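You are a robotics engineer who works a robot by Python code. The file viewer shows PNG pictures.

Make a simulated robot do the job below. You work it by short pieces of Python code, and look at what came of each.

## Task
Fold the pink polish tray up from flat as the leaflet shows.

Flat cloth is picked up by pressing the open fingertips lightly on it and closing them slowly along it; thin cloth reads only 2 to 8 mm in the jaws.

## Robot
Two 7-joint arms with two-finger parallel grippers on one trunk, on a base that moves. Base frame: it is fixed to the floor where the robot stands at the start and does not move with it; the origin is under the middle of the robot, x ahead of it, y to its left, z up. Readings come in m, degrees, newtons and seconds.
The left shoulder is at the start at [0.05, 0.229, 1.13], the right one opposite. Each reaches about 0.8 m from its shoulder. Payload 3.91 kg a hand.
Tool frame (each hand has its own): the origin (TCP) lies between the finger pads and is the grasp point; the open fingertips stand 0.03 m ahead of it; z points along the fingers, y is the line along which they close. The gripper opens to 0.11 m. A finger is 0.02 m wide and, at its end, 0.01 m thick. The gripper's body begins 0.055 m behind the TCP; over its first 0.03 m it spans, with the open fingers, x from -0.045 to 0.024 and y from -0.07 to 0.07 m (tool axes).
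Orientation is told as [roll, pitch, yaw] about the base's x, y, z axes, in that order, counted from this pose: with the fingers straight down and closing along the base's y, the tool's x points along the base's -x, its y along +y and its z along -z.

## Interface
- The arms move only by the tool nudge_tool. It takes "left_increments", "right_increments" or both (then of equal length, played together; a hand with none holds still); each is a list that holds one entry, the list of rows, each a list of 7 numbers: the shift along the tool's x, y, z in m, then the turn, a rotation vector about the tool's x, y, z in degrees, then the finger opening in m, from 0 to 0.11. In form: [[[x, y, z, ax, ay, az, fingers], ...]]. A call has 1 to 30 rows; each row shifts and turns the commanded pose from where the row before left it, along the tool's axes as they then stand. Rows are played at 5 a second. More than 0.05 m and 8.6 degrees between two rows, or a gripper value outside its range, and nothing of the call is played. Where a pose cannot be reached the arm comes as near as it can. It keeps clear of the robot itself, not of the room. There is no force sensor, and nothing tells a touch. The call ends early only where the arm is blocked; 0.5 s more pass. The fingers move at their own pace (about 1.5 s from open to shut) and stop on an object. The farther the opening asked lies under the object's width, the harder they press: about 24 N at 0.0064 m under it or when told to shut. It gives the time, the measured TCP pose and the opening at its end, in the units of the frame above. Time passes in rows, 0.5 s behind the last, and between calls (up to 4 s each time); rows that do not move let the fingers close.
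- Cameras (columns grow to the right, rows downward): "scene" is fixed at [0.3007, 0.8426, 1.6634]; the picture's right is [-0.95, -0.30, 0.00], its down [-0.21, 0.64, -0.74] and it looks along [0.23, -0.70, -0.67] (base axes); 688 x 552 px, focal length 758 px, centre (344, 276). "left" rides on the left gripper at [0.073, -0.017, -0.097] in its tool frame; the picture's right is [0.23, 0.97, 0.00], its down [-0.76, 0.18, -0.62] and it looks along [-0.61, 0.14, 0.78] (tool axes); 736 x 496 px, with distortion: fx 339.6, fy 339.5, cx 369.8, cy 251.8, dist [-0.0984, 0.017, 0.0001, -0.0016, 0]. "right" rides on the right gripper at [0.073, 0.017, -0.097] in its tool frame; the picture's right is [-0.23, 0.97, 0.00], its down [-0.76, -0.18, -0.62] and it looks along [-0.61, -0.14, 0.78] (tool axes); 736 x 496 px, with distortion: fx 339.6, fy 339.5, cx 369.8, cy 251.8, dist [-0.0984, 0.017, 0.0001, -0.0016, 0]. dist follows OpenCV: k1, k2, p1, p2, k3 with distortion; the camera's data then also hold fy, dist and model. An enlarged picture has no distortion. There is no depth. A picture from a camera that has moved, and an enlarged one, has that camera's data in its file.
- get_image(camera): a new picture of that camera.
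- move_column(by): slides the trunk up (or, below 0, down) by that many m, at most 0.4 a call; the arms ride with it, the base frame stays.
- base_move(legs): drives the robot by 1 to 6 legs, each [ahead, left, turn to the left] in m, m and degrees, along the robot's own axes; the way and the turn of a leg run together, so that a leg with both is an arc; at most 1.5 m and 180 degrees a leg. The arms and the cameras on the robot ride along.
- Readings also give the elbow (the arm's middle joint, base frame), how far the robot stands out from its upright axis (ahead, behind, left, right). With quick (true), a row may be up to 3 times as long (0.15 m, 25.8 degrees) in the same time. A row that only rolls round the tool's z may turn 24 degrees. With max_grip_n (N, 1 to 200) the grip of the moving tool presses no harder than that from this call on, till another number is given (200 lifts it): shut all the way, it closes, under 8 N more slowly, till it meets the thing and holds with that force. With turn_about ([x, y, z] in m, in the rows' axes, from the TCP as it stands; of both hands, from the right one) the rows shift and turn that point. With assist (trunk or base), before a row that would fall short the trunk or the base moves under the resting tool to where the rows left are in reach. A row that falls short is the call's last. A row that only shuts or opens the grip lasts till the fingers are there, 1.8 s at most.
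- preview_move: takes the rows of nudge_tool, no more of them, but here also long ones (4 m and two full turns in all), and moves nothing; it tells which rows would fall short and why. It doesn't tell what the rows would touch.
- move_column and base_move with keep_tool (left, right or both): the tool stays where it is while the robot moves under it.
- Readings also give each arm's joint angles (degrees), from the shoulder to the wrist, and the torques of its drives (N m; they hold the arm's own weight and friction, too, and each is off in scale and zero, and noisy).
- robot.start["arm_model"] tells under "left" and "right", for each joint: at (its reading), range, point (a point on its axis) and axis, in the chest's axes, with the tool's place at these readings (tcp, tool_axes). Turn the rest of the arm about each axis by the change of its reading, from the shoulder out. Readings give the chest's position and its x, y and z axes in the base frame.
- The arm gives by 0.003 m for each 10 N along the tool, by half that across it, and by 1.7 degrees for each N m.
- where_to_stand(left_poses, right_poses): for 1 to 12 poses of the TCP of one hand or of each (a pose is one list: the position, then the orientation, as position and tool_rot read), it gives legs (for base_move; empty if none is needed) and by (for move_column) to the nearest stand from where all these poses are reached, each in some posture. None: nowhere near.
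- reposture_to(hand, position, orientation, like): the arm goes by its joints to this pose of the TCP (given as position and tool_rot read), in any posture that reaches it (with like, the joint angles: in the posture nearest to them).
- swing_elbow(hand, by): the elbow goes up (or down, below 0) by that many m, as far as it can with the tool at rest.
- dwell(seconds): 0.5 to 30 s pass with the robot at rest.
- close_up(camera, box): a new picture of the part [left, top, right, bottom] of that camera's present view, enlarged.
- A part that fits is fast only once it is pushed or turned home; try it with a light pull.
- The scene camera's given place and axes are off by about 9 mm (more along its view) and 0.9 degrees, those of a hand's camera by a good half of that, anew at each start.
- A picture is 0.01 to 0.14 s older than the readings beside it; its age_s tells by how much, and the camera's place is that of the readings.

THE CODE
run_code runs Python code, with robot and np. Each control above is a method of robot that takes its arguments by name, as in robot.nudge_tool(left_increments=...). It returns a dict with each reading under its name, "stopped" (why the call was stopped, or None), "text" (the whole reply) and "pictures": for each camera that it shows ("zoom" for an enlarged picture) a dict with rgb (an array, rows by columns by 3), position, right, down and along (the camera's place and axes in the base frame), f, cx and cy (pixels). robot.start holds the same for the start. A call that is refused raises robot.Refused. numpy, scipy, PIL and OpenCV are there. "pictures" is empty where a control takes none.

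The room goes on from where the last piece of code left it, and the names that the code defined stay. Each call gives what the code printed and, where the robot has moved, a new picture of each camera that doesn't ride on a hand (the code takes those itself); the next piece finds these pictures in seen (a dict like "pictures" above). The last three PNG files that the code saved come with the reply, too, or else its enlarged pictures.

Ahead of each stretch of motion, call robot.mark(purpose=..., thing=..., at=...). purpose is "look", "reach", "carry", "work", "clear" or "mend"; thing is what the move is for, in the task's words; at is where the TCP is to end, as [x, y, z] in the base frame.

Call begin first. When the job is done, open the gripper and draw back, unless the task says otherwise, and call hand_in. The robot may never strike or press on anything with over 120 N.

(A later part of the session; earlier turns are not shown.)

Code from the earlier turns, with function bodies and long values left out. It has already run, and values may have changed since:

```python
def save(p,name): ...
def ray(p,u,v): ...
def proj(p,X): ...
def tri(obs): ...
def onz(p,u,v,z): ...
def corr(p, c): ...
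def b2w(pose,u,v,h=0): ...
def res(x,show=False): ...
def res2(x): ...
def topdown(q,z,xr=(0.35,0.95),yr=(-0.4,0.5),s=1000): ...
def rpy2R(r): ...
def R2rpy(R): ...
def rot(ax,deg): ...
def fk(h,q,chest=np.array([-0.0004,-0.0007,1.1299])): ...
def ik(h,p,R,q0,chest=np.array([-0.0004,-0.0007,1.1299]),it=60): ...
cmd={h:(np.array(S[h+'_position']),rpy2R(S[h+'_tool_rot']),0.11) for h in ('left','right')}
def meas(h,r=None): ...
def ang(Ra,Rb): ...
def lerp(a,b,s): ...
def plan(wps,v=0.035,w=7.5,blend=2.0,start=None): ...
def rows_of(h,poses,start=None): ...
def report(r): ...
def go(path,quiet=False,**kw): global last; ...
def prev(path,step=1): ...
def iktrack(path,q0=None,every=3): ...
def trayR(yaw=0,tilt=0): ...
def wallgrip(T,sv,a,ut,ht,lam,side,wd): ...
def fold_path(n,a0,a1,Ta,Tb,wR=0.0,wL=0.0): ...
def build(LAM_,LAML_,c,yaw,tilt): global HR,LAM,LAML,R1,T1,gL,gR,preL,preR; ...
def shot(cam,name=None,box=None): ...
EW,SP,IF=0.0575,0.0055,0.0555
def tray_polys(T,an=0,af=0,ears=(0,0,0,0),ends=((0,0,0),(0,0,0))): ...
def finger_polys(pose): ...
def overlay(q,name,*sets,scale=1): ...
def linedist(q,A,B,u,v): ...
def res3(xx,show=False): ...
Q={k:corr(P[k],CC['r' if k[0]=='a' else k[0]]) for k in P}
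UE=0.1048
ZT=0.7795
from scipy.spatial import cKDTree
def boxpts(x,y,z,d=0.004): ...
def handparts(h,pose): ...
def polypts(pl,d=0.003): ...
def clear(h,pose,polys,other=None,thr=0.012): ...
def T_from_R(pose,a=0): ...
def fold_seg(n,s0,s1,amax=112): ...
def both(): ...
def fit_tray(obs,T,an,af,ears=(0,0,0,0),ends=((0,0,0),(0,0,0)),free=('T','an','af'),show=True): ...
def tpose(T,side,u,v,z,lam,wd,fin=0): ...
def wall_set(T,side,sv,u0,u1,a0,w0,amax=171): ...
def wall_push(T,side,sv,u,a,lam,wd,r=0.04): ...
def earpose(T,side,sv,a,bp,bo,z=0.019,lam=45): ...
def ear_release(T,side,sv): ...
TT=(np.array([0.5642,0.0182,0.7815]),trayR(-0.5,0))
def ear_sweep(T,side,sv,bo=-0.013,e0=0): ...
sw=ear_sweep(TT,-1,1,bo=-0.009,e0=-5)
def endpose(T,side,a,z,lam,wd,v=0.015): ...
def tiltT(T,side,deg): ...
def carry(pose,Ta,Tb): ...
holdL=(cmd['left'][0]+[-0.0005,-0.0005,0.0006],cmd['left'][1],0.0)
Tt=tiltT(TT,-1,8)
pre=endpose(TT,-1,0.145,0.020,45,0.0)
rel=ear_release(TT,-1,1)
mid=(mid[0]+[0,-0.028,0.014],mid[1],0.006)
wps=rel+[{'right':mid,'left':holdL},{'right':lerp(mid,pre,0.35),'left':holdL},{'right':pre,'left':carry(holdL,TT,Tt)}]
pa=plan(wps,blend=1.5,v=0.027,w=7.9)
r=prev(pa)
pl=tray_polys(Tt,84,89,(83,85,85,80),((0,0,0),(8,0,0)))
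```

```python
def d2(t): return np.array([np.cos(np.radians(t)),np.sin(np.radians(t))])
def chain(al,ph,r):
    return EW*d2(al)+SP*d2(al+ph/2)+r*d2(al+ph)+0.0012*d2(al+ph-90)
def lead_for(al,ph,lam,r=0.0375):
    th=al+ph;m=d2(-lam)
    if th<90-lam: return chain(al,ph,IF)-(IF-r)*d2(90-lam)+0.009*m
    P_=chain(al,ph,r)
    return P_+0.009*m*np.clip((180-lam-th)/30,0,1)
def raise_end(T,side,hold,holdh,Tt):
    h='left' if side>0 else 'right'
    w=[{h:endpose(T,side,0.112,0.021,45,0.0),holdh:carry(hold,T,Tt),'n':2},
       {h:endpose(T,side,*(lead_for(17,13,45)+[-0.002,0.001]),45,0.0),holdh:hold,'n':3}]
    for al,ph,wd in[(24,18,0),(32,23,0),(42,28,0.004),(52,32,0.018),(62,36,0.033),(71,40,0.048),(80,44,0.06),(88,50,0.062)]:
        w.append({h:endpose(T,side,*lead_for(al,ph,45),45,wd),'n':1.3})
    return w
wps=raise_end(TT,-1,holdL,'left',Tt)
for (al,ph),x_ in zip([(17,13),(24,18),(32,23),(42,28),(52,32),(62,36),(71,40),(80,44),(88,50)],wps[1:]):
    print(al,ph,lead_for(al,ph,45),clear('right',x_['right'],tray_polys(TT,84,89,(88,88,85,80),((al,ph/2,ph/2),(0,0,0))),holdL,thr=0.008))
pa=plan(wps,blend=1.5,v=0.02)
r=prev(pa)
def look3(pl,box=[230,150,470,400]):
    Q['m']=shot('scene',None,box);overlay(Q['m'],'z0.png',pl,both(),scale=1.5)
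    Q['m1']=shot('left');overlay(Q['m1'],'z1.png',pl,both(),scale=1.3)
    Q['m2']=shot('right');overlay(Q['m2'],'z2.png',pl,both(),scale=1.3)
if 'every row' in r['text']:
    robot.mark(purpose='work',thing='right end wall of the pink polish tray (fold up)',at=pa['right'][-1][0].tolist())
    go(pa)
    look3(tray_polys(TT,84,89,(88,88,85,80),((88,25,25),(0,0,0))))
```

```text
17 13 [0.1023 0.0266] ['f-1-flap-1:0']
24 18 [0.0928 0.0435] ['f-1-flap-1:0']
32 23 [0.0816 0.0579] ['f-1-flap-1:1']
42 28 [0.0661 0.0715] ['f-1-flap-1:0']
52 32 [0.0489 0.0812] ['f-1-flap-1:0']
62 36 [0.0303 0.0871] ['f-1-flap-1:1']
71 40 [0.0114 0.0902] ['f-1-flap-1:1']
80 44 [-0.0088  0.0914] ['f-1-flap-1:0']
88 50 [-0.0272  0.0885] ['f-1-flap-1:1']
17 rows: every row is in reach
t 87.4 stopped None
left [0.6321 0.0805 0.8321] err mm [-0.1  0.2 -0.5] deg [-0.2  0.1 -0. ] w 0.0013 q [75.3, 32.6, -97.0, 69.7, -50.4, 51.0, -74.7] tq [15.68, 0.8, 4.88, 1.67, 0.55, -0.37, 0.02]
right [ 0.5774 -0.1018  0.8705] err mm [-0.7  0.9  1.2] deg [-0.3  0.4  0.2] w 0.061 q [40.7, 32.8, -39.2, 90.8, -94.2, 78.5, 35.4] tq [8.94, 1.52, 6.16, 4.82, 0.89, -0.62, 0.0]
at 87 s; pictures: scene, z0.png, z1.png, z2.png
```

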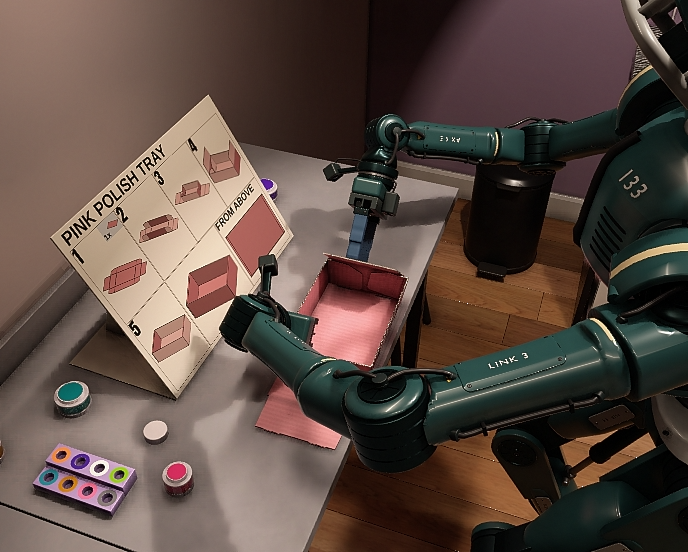

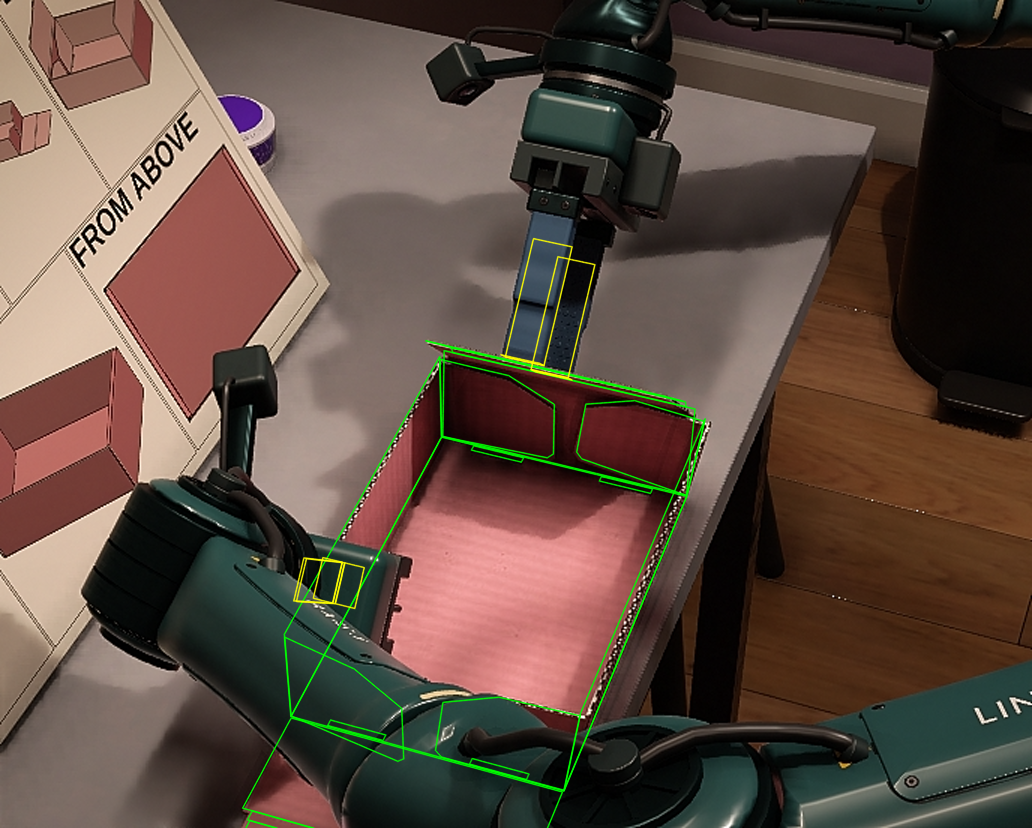

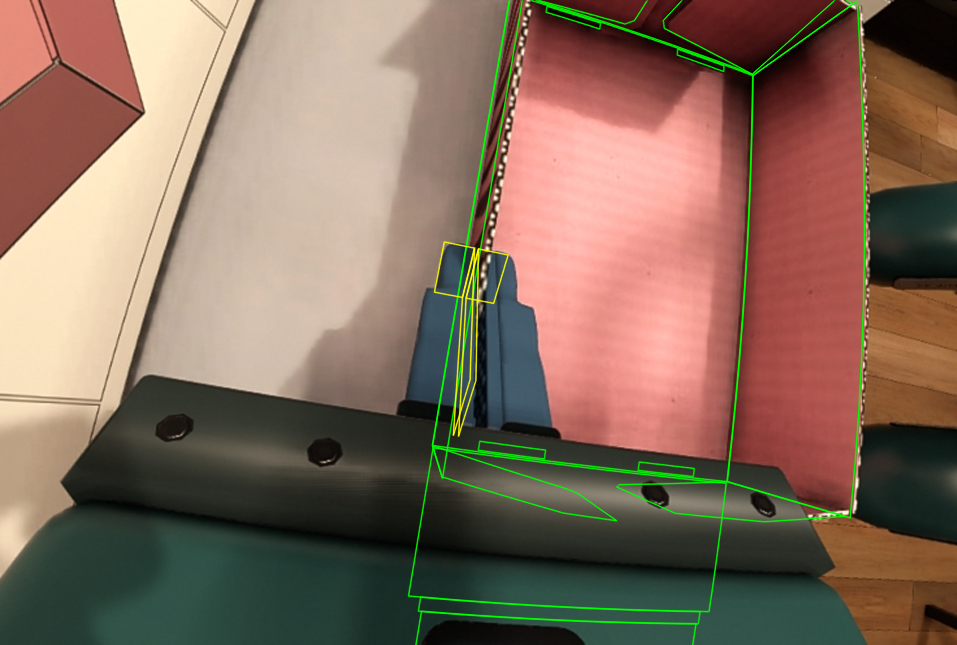

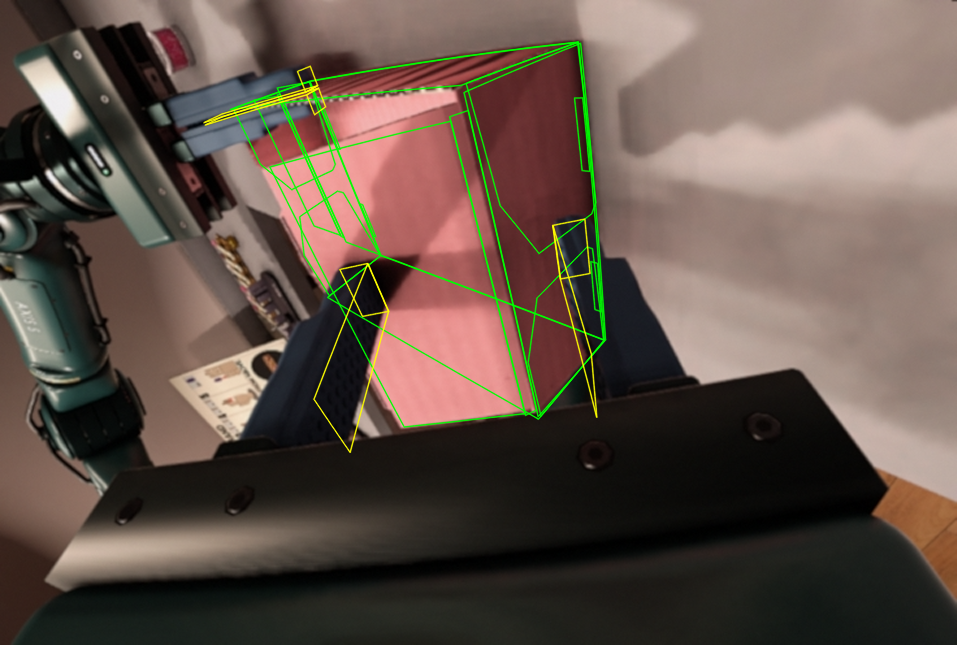

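```python
def roll_end(T,side,seq,r0=0.0375):
    h='left' if side>0 else 'right';w=[]
    for ph,lam,at in seq:
        L=lead_for(90,ph,lam,r0+0.003*np.clip((ph-90)/70,0,1));wd=(at-L[0])/np.cos(np.radians(lam))
        w.append({h:endpose(T,side,*L,lam,wd),'n':1.5})
    return w
SEQ=[(60,44,0.011),(72,42,0.006),(85,38,0.0035),(100,33,0.0025),(115,27,.0025),(130,20,.0025),(145,12,.0025),(157,5,.0025)]
wps=roll_end(TT,-1,SEQ)
for (ph,lam,at),x_ in zip(SEQ,wps):
    print(ph,round(x_['right'][2],4),clear('right',x_['right'],tray_polys(TT,84,89,(90,90,85,80),((90,ph/2,ph/2),(0,0,0))),holdL,thr=0.006))
pa=plan(wps,blend=1.5,v=0.02,w=6)
r=prev(pa)
if 'every row' in r['text']:
    robot.mark(purpose='work',thing='right end flap of the pink polish tray (roll over the ears)',at=pa['right'][-1][0].tolist())
    go(pa)
    look3(tray_polys(TT,84,89,(90,90,85,80),((90,79,78),(0,0,0))))
```

```text
60 0.0634 ['f-1-flap-1:1']
72 0.0599 ['f-1-flap-1:1']
85 0.0564 ['f-1-flap-1:1', 'f1-ear-11:4', 'f1-end-1:4']
100 0.0528 ['f-1-flap-1:1', 'f1-ear-11:3', 'f1-end-1:3']
115 0.0478 ['f-1-flap-1:1', 'f1-ear-11:3', 'f1-end-1:3']
130 0.0408 ['f-1-flap-1:1', 'f1-ear-11:3', 'f1-end-1:3']
145 0.0323 ['f-1-flap-1:1', 'f1-ear-11:3', 'f1-end-1:3']
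157 0.0249 ['f-1-flap-1:1', 'f1-ear-11:3', 'f1-end-1:3', 'f1-spine-1:6']
14 rows: every row is in reach
t 90.6 stopped None
left [0.631  0.0801 0.8313] err mm [-1.2 -0.2 -1.3] deg [ 0.1 -0.  -0.2] w 0.0013 q [75.5, 32.5, -97.2, 69.8, -50.6, 50.9, -74.4] tq [15.15, 1.46, 4.98, 1.4, 0.72, -0.38, -0.09]
right [ 0.5777 -0.0785  0.8334] err mm [-0.6  1.   1.2] deg [-0.2 -0.1 -0.1] w 0.0247 q [56.3, 21.4, -61.7, 86.5, -119.8, 96.6, 55.1] tq [8.66, 0.25, 6.18, 4.24, 0.34, -0.16, 0.1]
at 91 s; pictures: scene, z0.png, z1.png, z2.png
```

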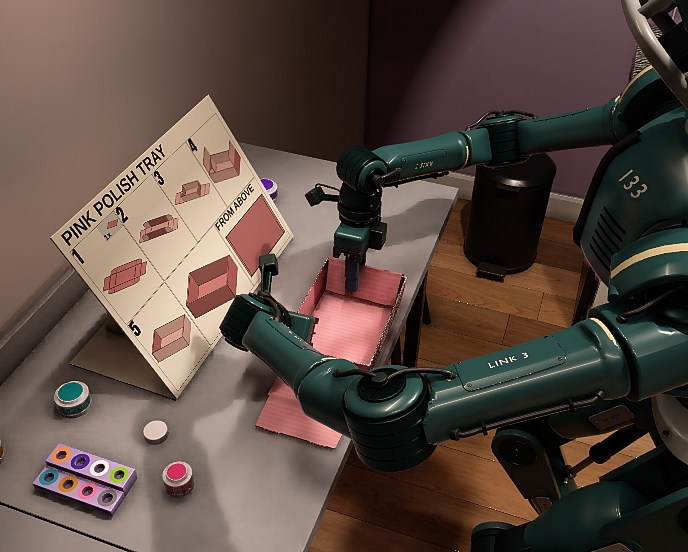

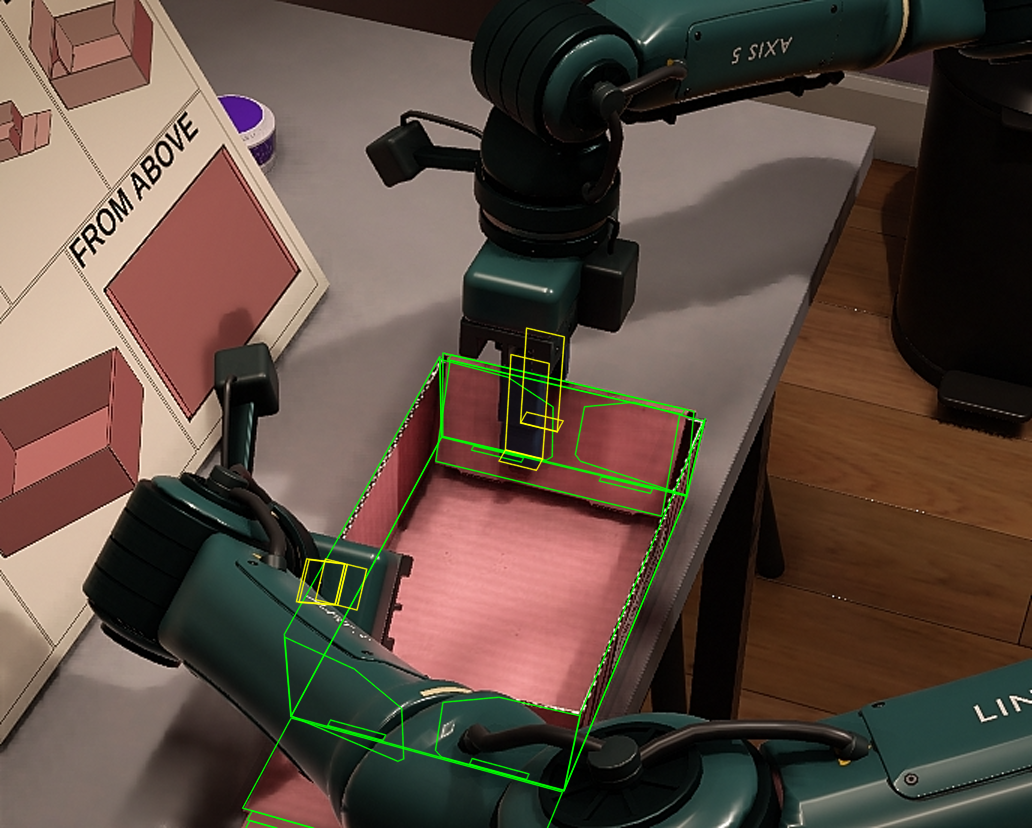

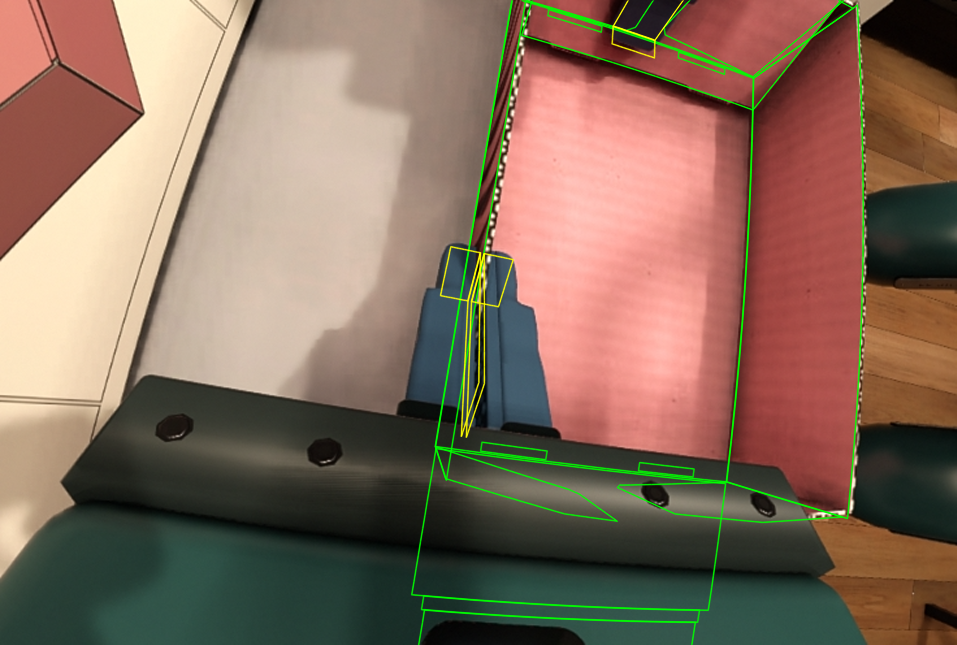

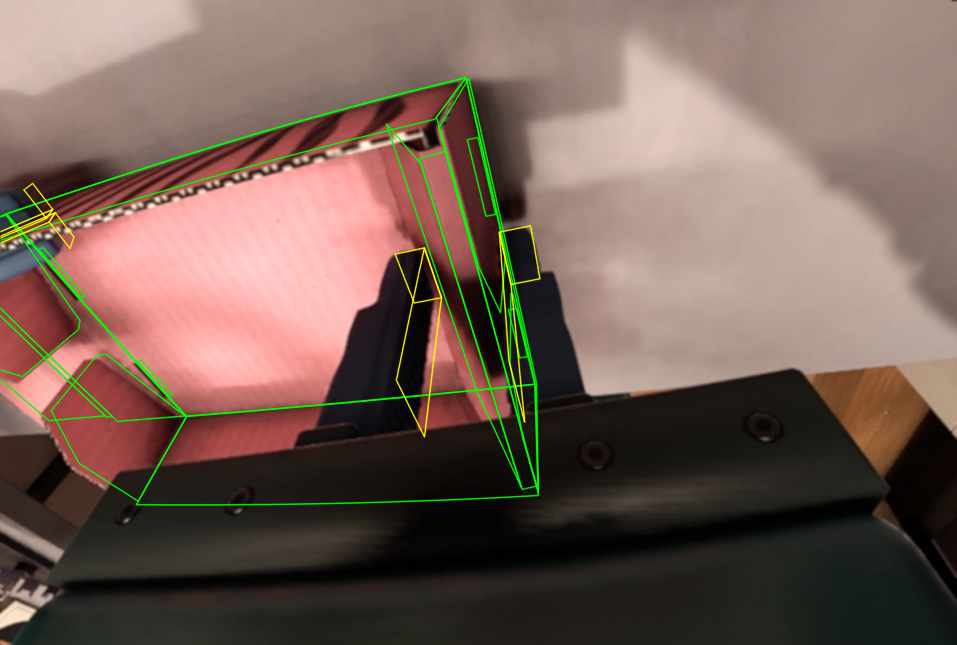

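```python
def squeeze(T,side):
    h='left' if side>0 else 'right';at=0.002
    w=[{h:endpose(T,side,at-0.018,0.0175,2,0.018),'n':1.5},{h:endpose(T,side,at-0.012,0.015,0,0.012),'n':1.5},{h:endpose(T,side,at-0.0075,0.015,0,0.0075),'n':1.5}]
    p=w[-1][h];w.append({h:(p[0],p[1],0.002),'n':1.5})
    return w
pa=plan(squeeze(TT,-1),blend=1.2);pa['right']+=[pa['right'][-1]]*2
robot.mark(purpose='work',thing='right end flap of the pink polish tray (press tabs into slots)',at=pa['right'][-1][0].tolist())
go(pa)
Q['m']=shot('scene','z0.png',[305,240,425,336]);Q['m2']=shot('right','z1.png',[230,40,470,340]);Q['m1']=shot('left','z2.png',[390,0,690,130])
```

```text
t 93.2 stopped None
left [0.6309 0.0802 0.8313] err mm [-1.3 -0.1 -1.3] deg [-0.  -0.  -0.1] w 0.0013 q [75.5, 32.5, -97.2, 69.9, -50.5, 51.0, -74.4] tq [15.02, 1.78, 5.33, 1.03, 0.63, -0.39, 0.04]
right [ 0.577  -0.085   0.8272] err mm [-1.3 -0.   0.7] deg [ 0.   0.2 -0. ] w 0.0059 q [56.8, 20.0, -63.1, 85.2, -122.4, 99.8, 55.4] tq [9.85, -0.7, 6.46, 4.13, 0.37, -0.12, 0.04]
at 93 s; pictures: scene, z0.png, z1.png, z2.png
```

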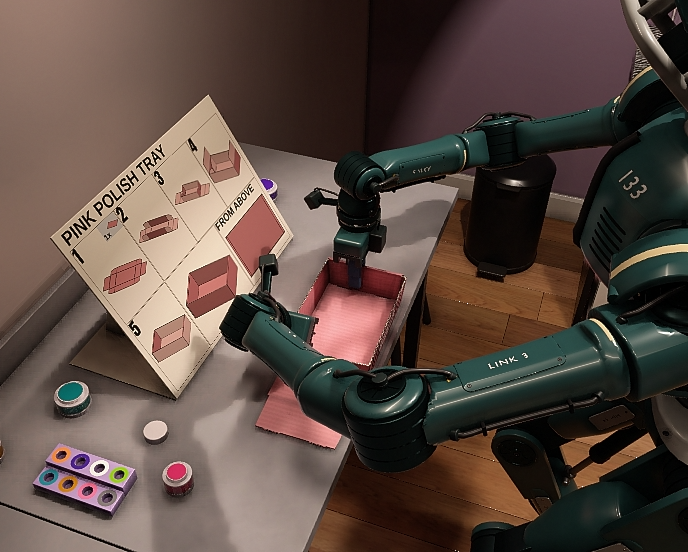

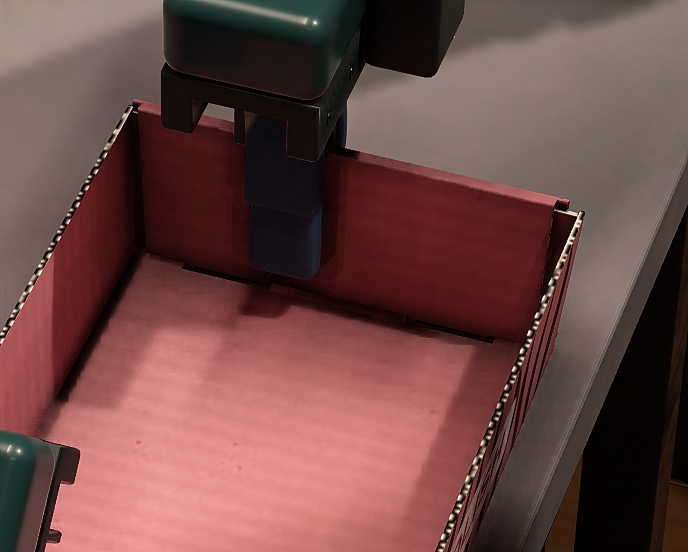

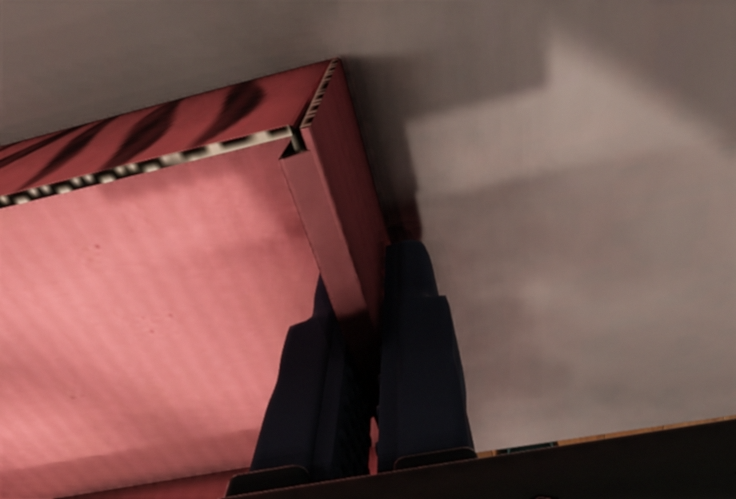

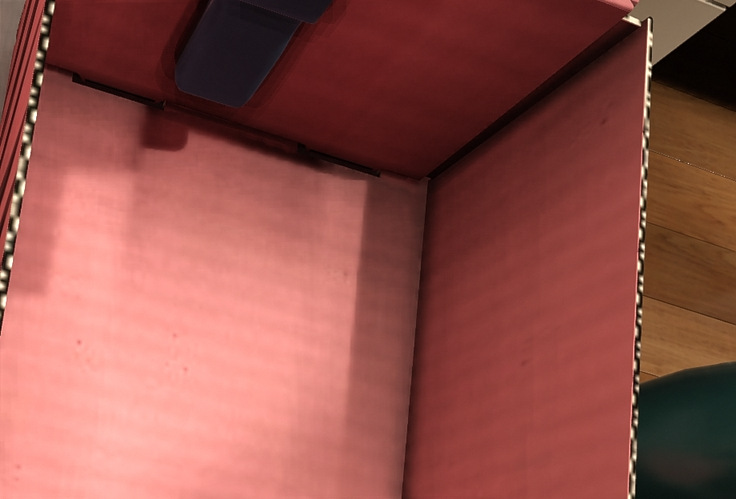

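```python
TT=(np.array([0.5638,0.0185,0.7813]),trayR(-0.5,0))
holdR=(cmd['right'][0]+[0,0,0.0004],cmd['right'][1],0.0)
Tt=tiltT(TT,1,8.5)
pre=endpose(TT,1,0.145,0.020,45,0.0)
up=tpose(TT,1,0.08,0.066,0.08,45,0.024)
mid=lerp(up,pre,0.65);mid=(mid[0]+[0,0.022,0.03],mid[1],0.004)
m2=lerp(mid,pre,0.5);m2=(m2[0]+[0,0.008,0],m2[1],0.0)
wps=[{'left':(cmd['left'][0],cmd['left'][1],0.024),'right':holdR,'n':2},{'left':up,'n':2},{'left':mid},{'left':m2,'right':carry(holdR,TT,tiltT(TT,1,3))},{'left':pre,'right':carry(holdR,TT,Tt),'n':3}]
pa=plan(wps,blend=1.5,v=0.027,w=7.9)
jars=cKDTree(np.concatenate([boxpts((x_-0.024,x_+0.024),(y_-0.024,y_+0.024),(ZT,ZT+0.045)) for x_,y_ in[(0.685,0.364),(0.754,0.302)]]))
for i in range(2,len(pa['left'])):
    dg=ang(pa['right'][i][1],holdR[1])
    print(i,round(dg,1),clear('left',pa['left'][i],tray_polys(tiltT(TT,1,dg),84,85,(90,90,85,80),((90,90,90),(0,0,0))),pa['right'][i],thr=0.012),round(jars.query(np.concatenate(list(handparts('left',pa['left'][i]).values())))[0].min(),3))
r=prev(pa)
if 'every row' in r['text']:
    robot.mark(purpose='reach',thing='left end flap of the pink polish tray',at=pre[0].tolist())
    go(pa)
    look3(tray_polys(Tt,84,88,(90,90,85,80),((90,90,90),(0,0,0))),[200,220,450,470])
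```

```text
2 0.0 ['f-1-wall1:7'] 0.119
3 0.0 ['f-1-wall1:7'] 0.121
4 0.0 ['f-1-wall1:11'] 0.124
5 0.0 [] 0.119
6 0.0 [] 0.102
7 0.0 [] 0.09
8 0.0 [] 0.086
9 0.0 [] 0.077
10 0.0 [] 0.061
11 0.0 [] 0.054
12 0.3 [] 0.051
13 1.4 [] 0.041
14 2.9 [] 0.034
15 4.6 [] 0.037
16 6.3 [] 0.044
17 7.9 [] 0.037
18 8.5 [] 0.032
19 rows: every row is in reach
t 97.5 stopped None
left [0.5812 0.2893 0.8216] err mm [ 0.  -0.1 -0.9] deg [-0.2  0.3  0.1] w 0.0002 q [80.6, 57.0, -109.4, 72.9, -35.1, 60.4, -10.5] tq [11.82, 3.03, 4.5, 0.42, 0.54, -0.02, -0.08]
right [ 0.5775 -0.0914  0.8273] err mm [-0.7  0.4  0.7] deg [-0.2  0.3 -0.2] w 0.0059 q [53.9, 24.0, -58.8, 87.8, -118.5, 94.7, 52.6] tq [10.02, 0.64, 6.59, 4.13, 0.36, -0.13, 0.05]
at 98 s; pictures: scene, z0.png, z1.png, z2.png
```

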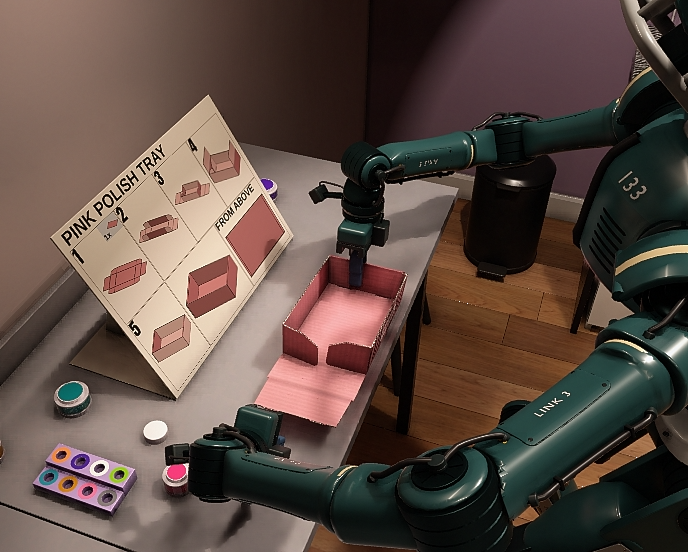

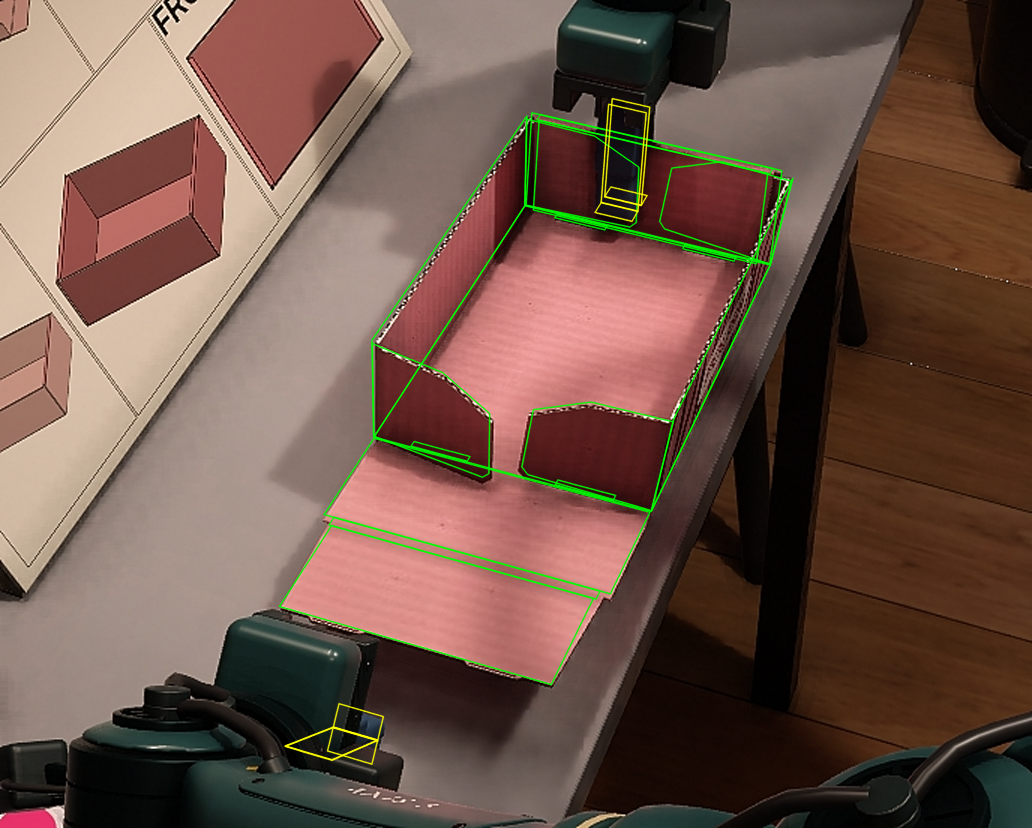

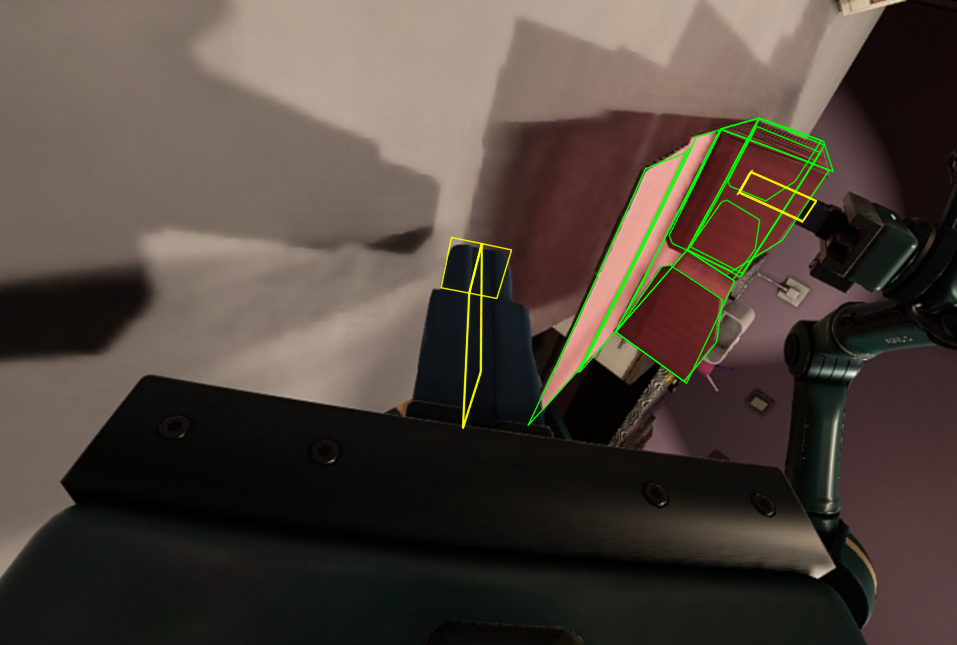

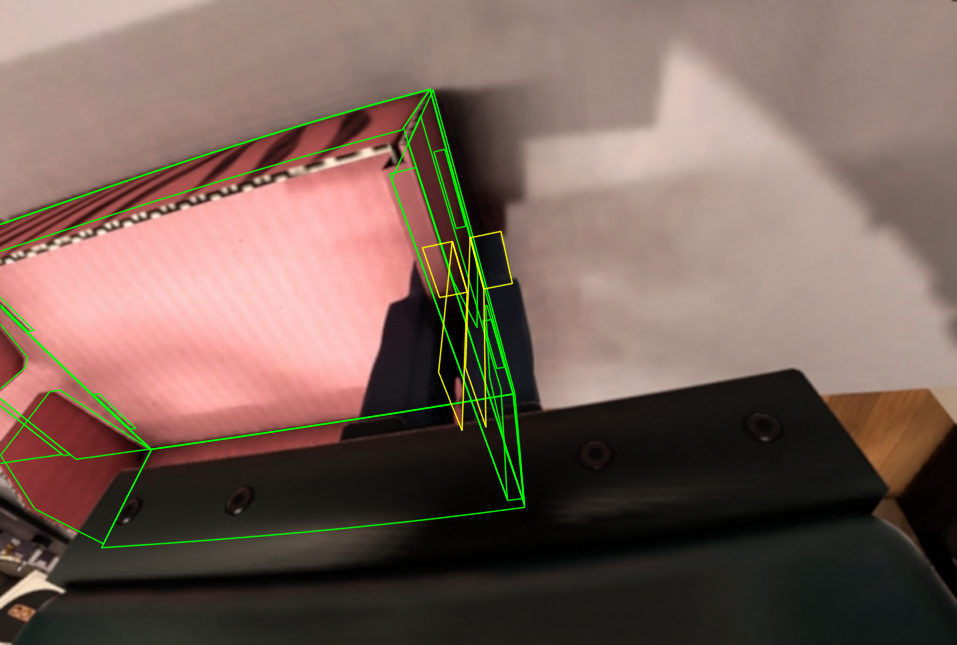

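```python
wps=raise_end(TT,1,holdR,'right',Tt)
pa=plan(wps[:6],blend=1.5,v=0.02)
r=prev(pa)
if 'every row' in r['text']:
    robot.mark(purpose='work',thing='left end wall of the pink polish tray (fold up)',at=wps[-1]['left'][0].tolist())
    go(pa)
    look3(tray_polys(TT,84,88,(90,90,86,86),((90,90,90),(52,16,16))),[200,220,450,470])
```

```text
12 rows: every row is in reach
t 100.4 stopped None
left [0.5797 0.2    0.8772] err mm [-0.7  0.3 -0.2] deg [ 0.1 -0.1 -0.2] w 0.0175 q [89.6, 53.9, -111.7, 86.9, -39.9, 51.9, 6.3] tq [12.37, 0.24, 4.81, 0.19, 0.63, -0.23, -0.07]
right [ 0.5781 -0.0847  0.8271] err mm [-0.2  0.3  0.2] deg [ 0.2  0.2 -0.1] w 0.0059 q [56.9, 20.1, -63.2, 85.2, -122.2, 99.6, 55.6] tq [9.93, -0.95, 6.62, 4.47, 0.3, -0.14, -0.01]
at 100 s; pictures: scene, z0.png, z1.png, z2.png
```

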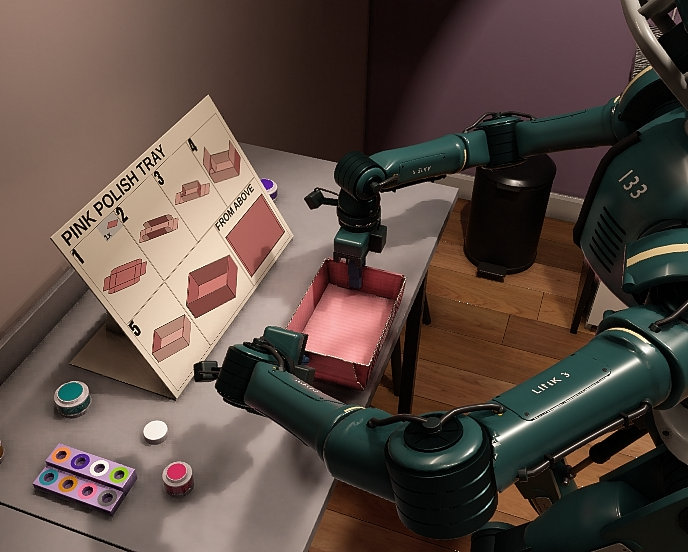

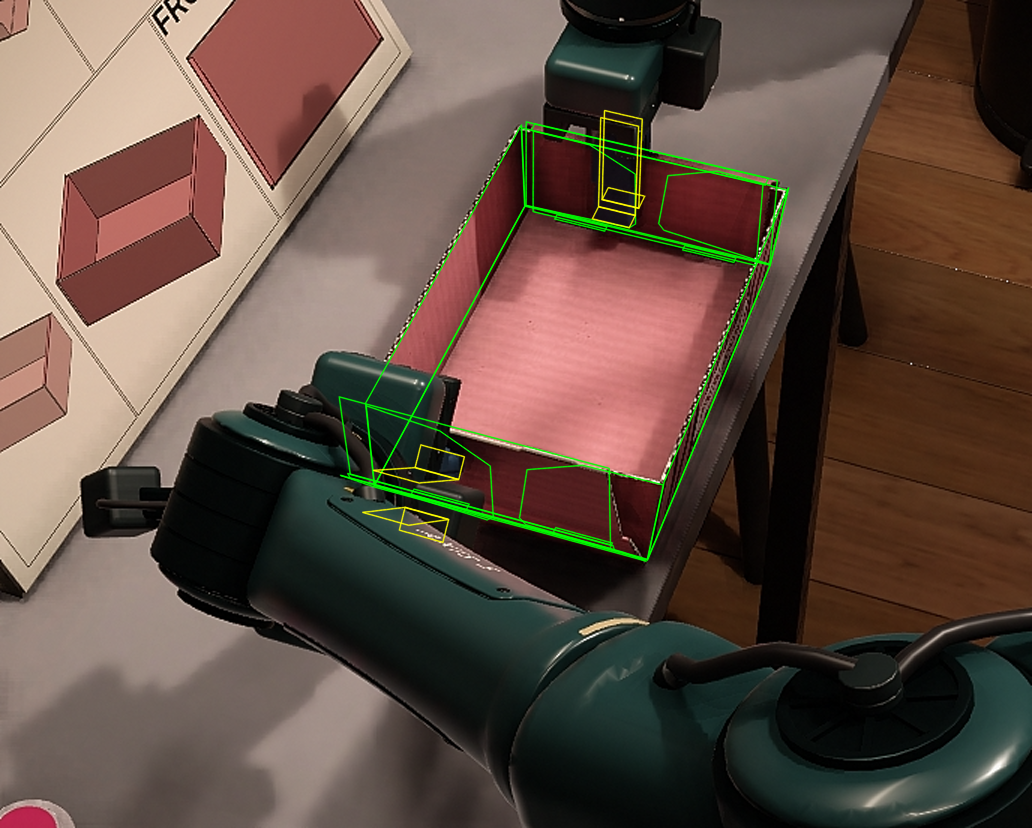

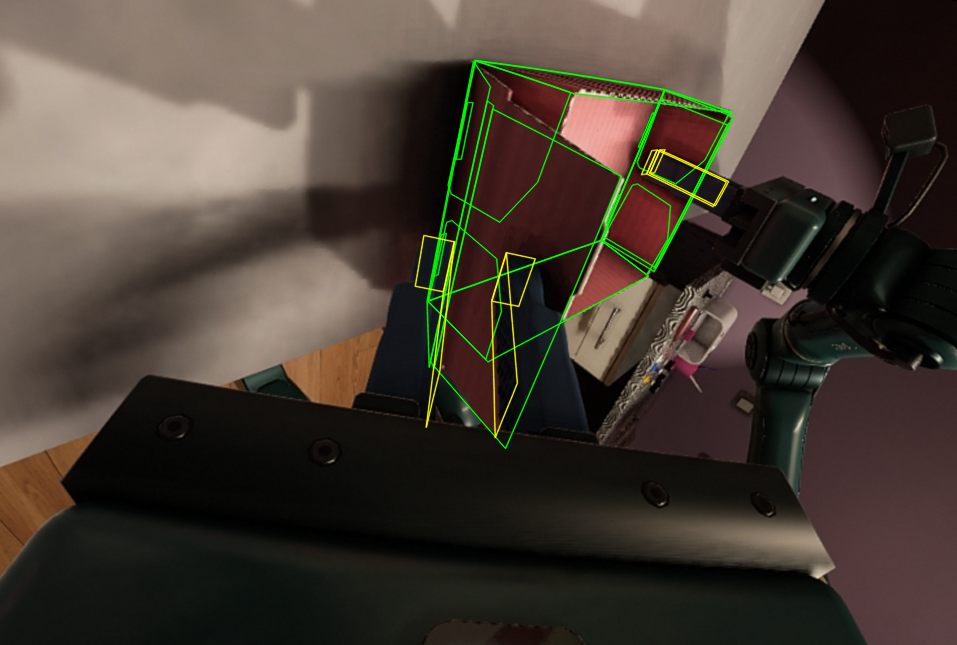

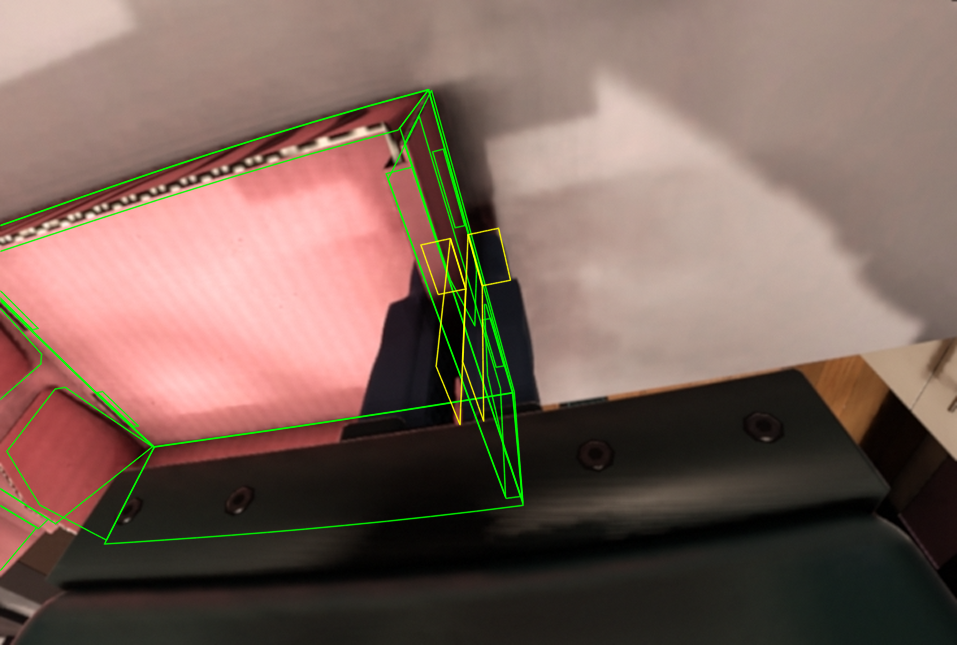

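```python
pa=plan(wps[6:]+roll_end(TT,1,SEQ),blend=1.5,v=0.02,w=6)
print(clear('left',pa['left'][-1],tray_polys(TT,84,86,(90,90,90,90),((90,90,90),(90,79,78))),holdR,thr=0.006))
r=prev(pa)
if 'every row' in r['text']:
    robot.mark(purpose='work',thing='left end wall and flap of the pink polish tray (fold up, roll over the ears)',at=pa['left'][-1][0].tolist())
    go(pa)
    look3(tray_polys(TT,85,86,(90,90,90,90),((90,90,90),(90,79,78))),[200,220,450,470])
```

```text
['f-1-ear11:3', 'f-1-end1:3', 'f-1-spine1:6', 'f1-flap1:1']
19 rows: every row is in reach
t 104.5 stopped None
left [0.579  0.1151 0.8316] err mm [-0.7 -0.8 -0.4] deg [ 0.1 -0.2  0. ] w 0.0246 q [100.7, 23.9, -127.4, 88.9, -74.6, 53.6, 55.9] tq [14.13, 0.82, 3.17, -0.43, -0.07, -0.16, -0.01]
right [ 0.5775 -0.0835  0.8274] err mm [-0.8  1.5  0.5] deg [ 0.2  0.2 -0. ] w 0.0059 q [56.8, 20.0, -63.3, 84.8, -122.3, 99.3, 55.3] tq [9.95, -0.24, 6.37, 4.33, 0.11, 0.07, 0.12]
at 104 s; pictures: scene, z0.png, z1.png, z2.png
```

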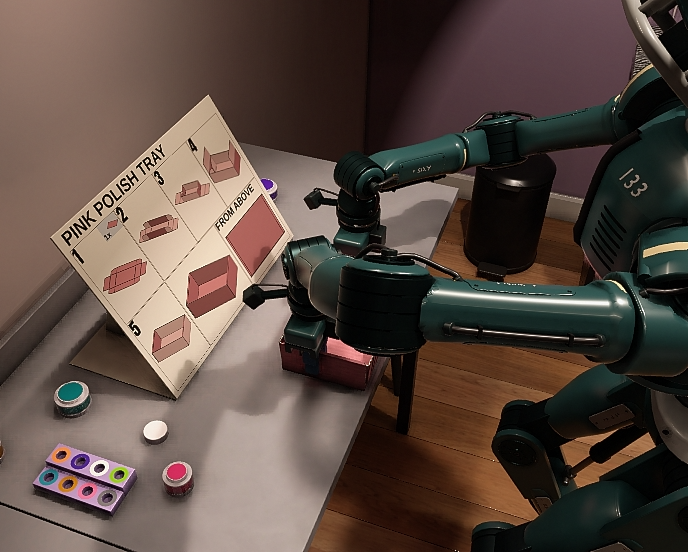

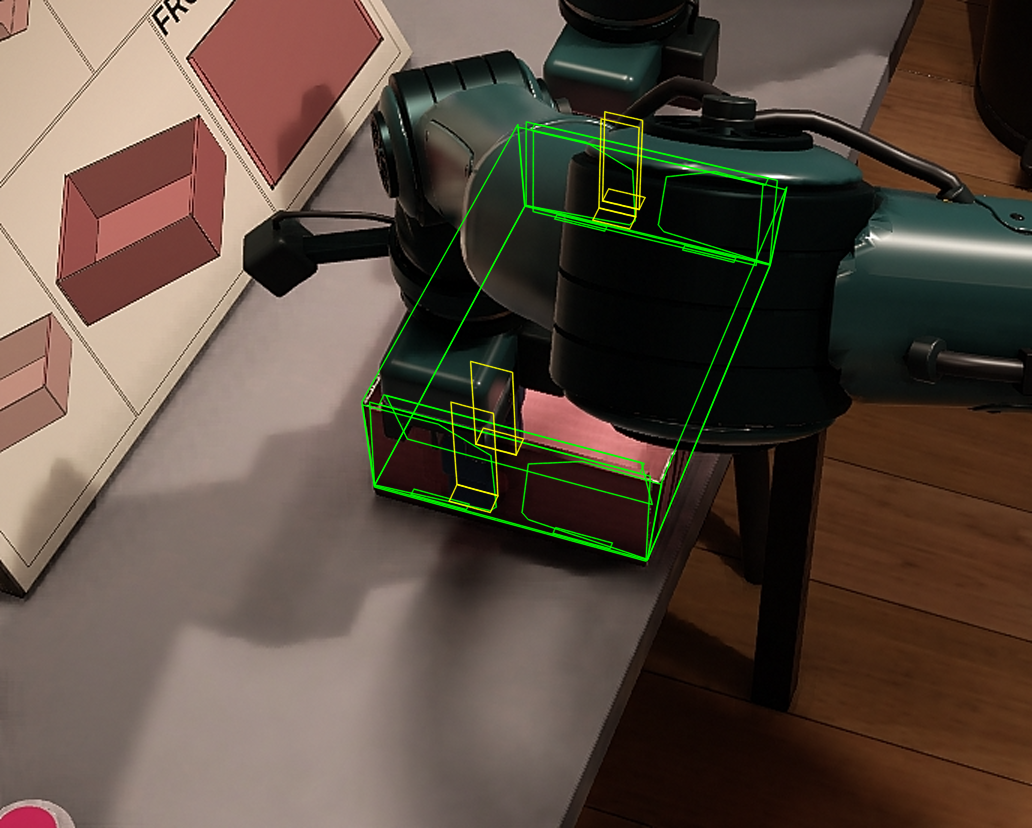

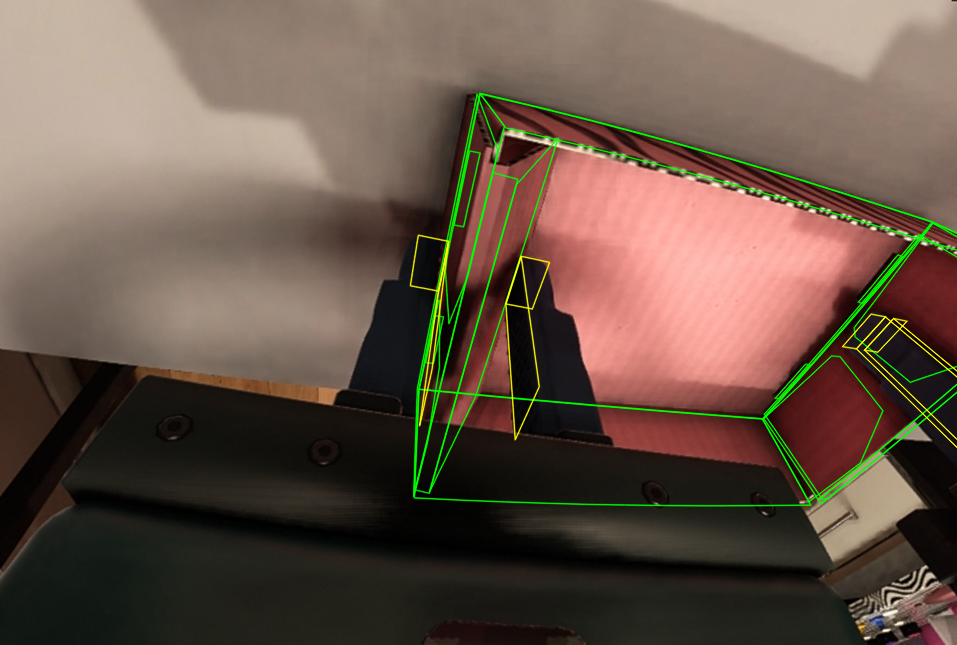

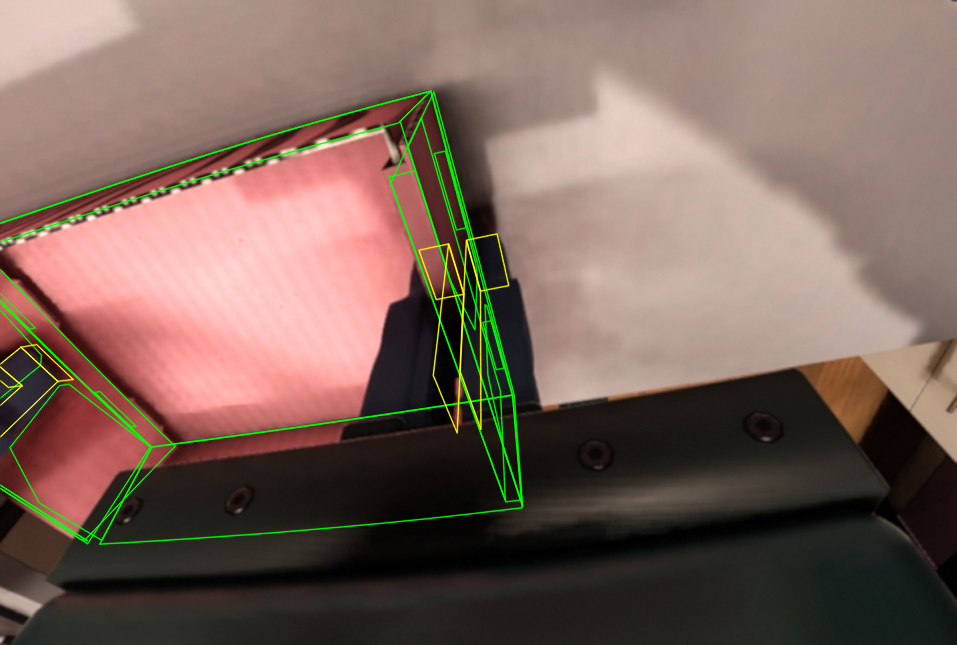

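```python
TL=(TT[0]+[0,0.0008,0],TT[1])
pa=plan(squeeze(TL,1),blend=1.2);pa['left']+=[pa['left'][-1]]*2
robot.mark(purpose='work',thing='left end flap of the pink polish tray (press tabs into slots)',at=pa['left'][-1][0].tolist())
go(pa)
Q['m']=shot('right','z0.png',[0,170,200,420]);Q['m2']=shot('left','z1.png',[280,50,520,330]);Q['m1']=shot('left','z2.png',[540,150,736,400])
```

```text
t 106.5 stopped None
left [0.579  0.1189 0.8306] err mm [-0.7 -3.3  4.3] deg [-1.4 -0.2 -0.2] w 0.0145 q [101.2, 22.5, -127.3, 88.4, -76.1, 56.7, 57.5] tq [10.6, 2.35, 0.23, -1.15, -0.83, 0.91, -0.11]
right [ 0.5771 -0.0836  0.8273] err mm [-1.2  1.4  0.4] deg [ 0.2  0.4 -0.3] w 0.0059 q [57.0, 20.0, -63.1, 85.1, -122.0, 99.8, 55.6] tq [10.81, 0.69, 6.95, 3.98, 0.04, 0.18, -0.01]
at 107 s; pictures: scene, z0.png, z1.png, z2.png
```

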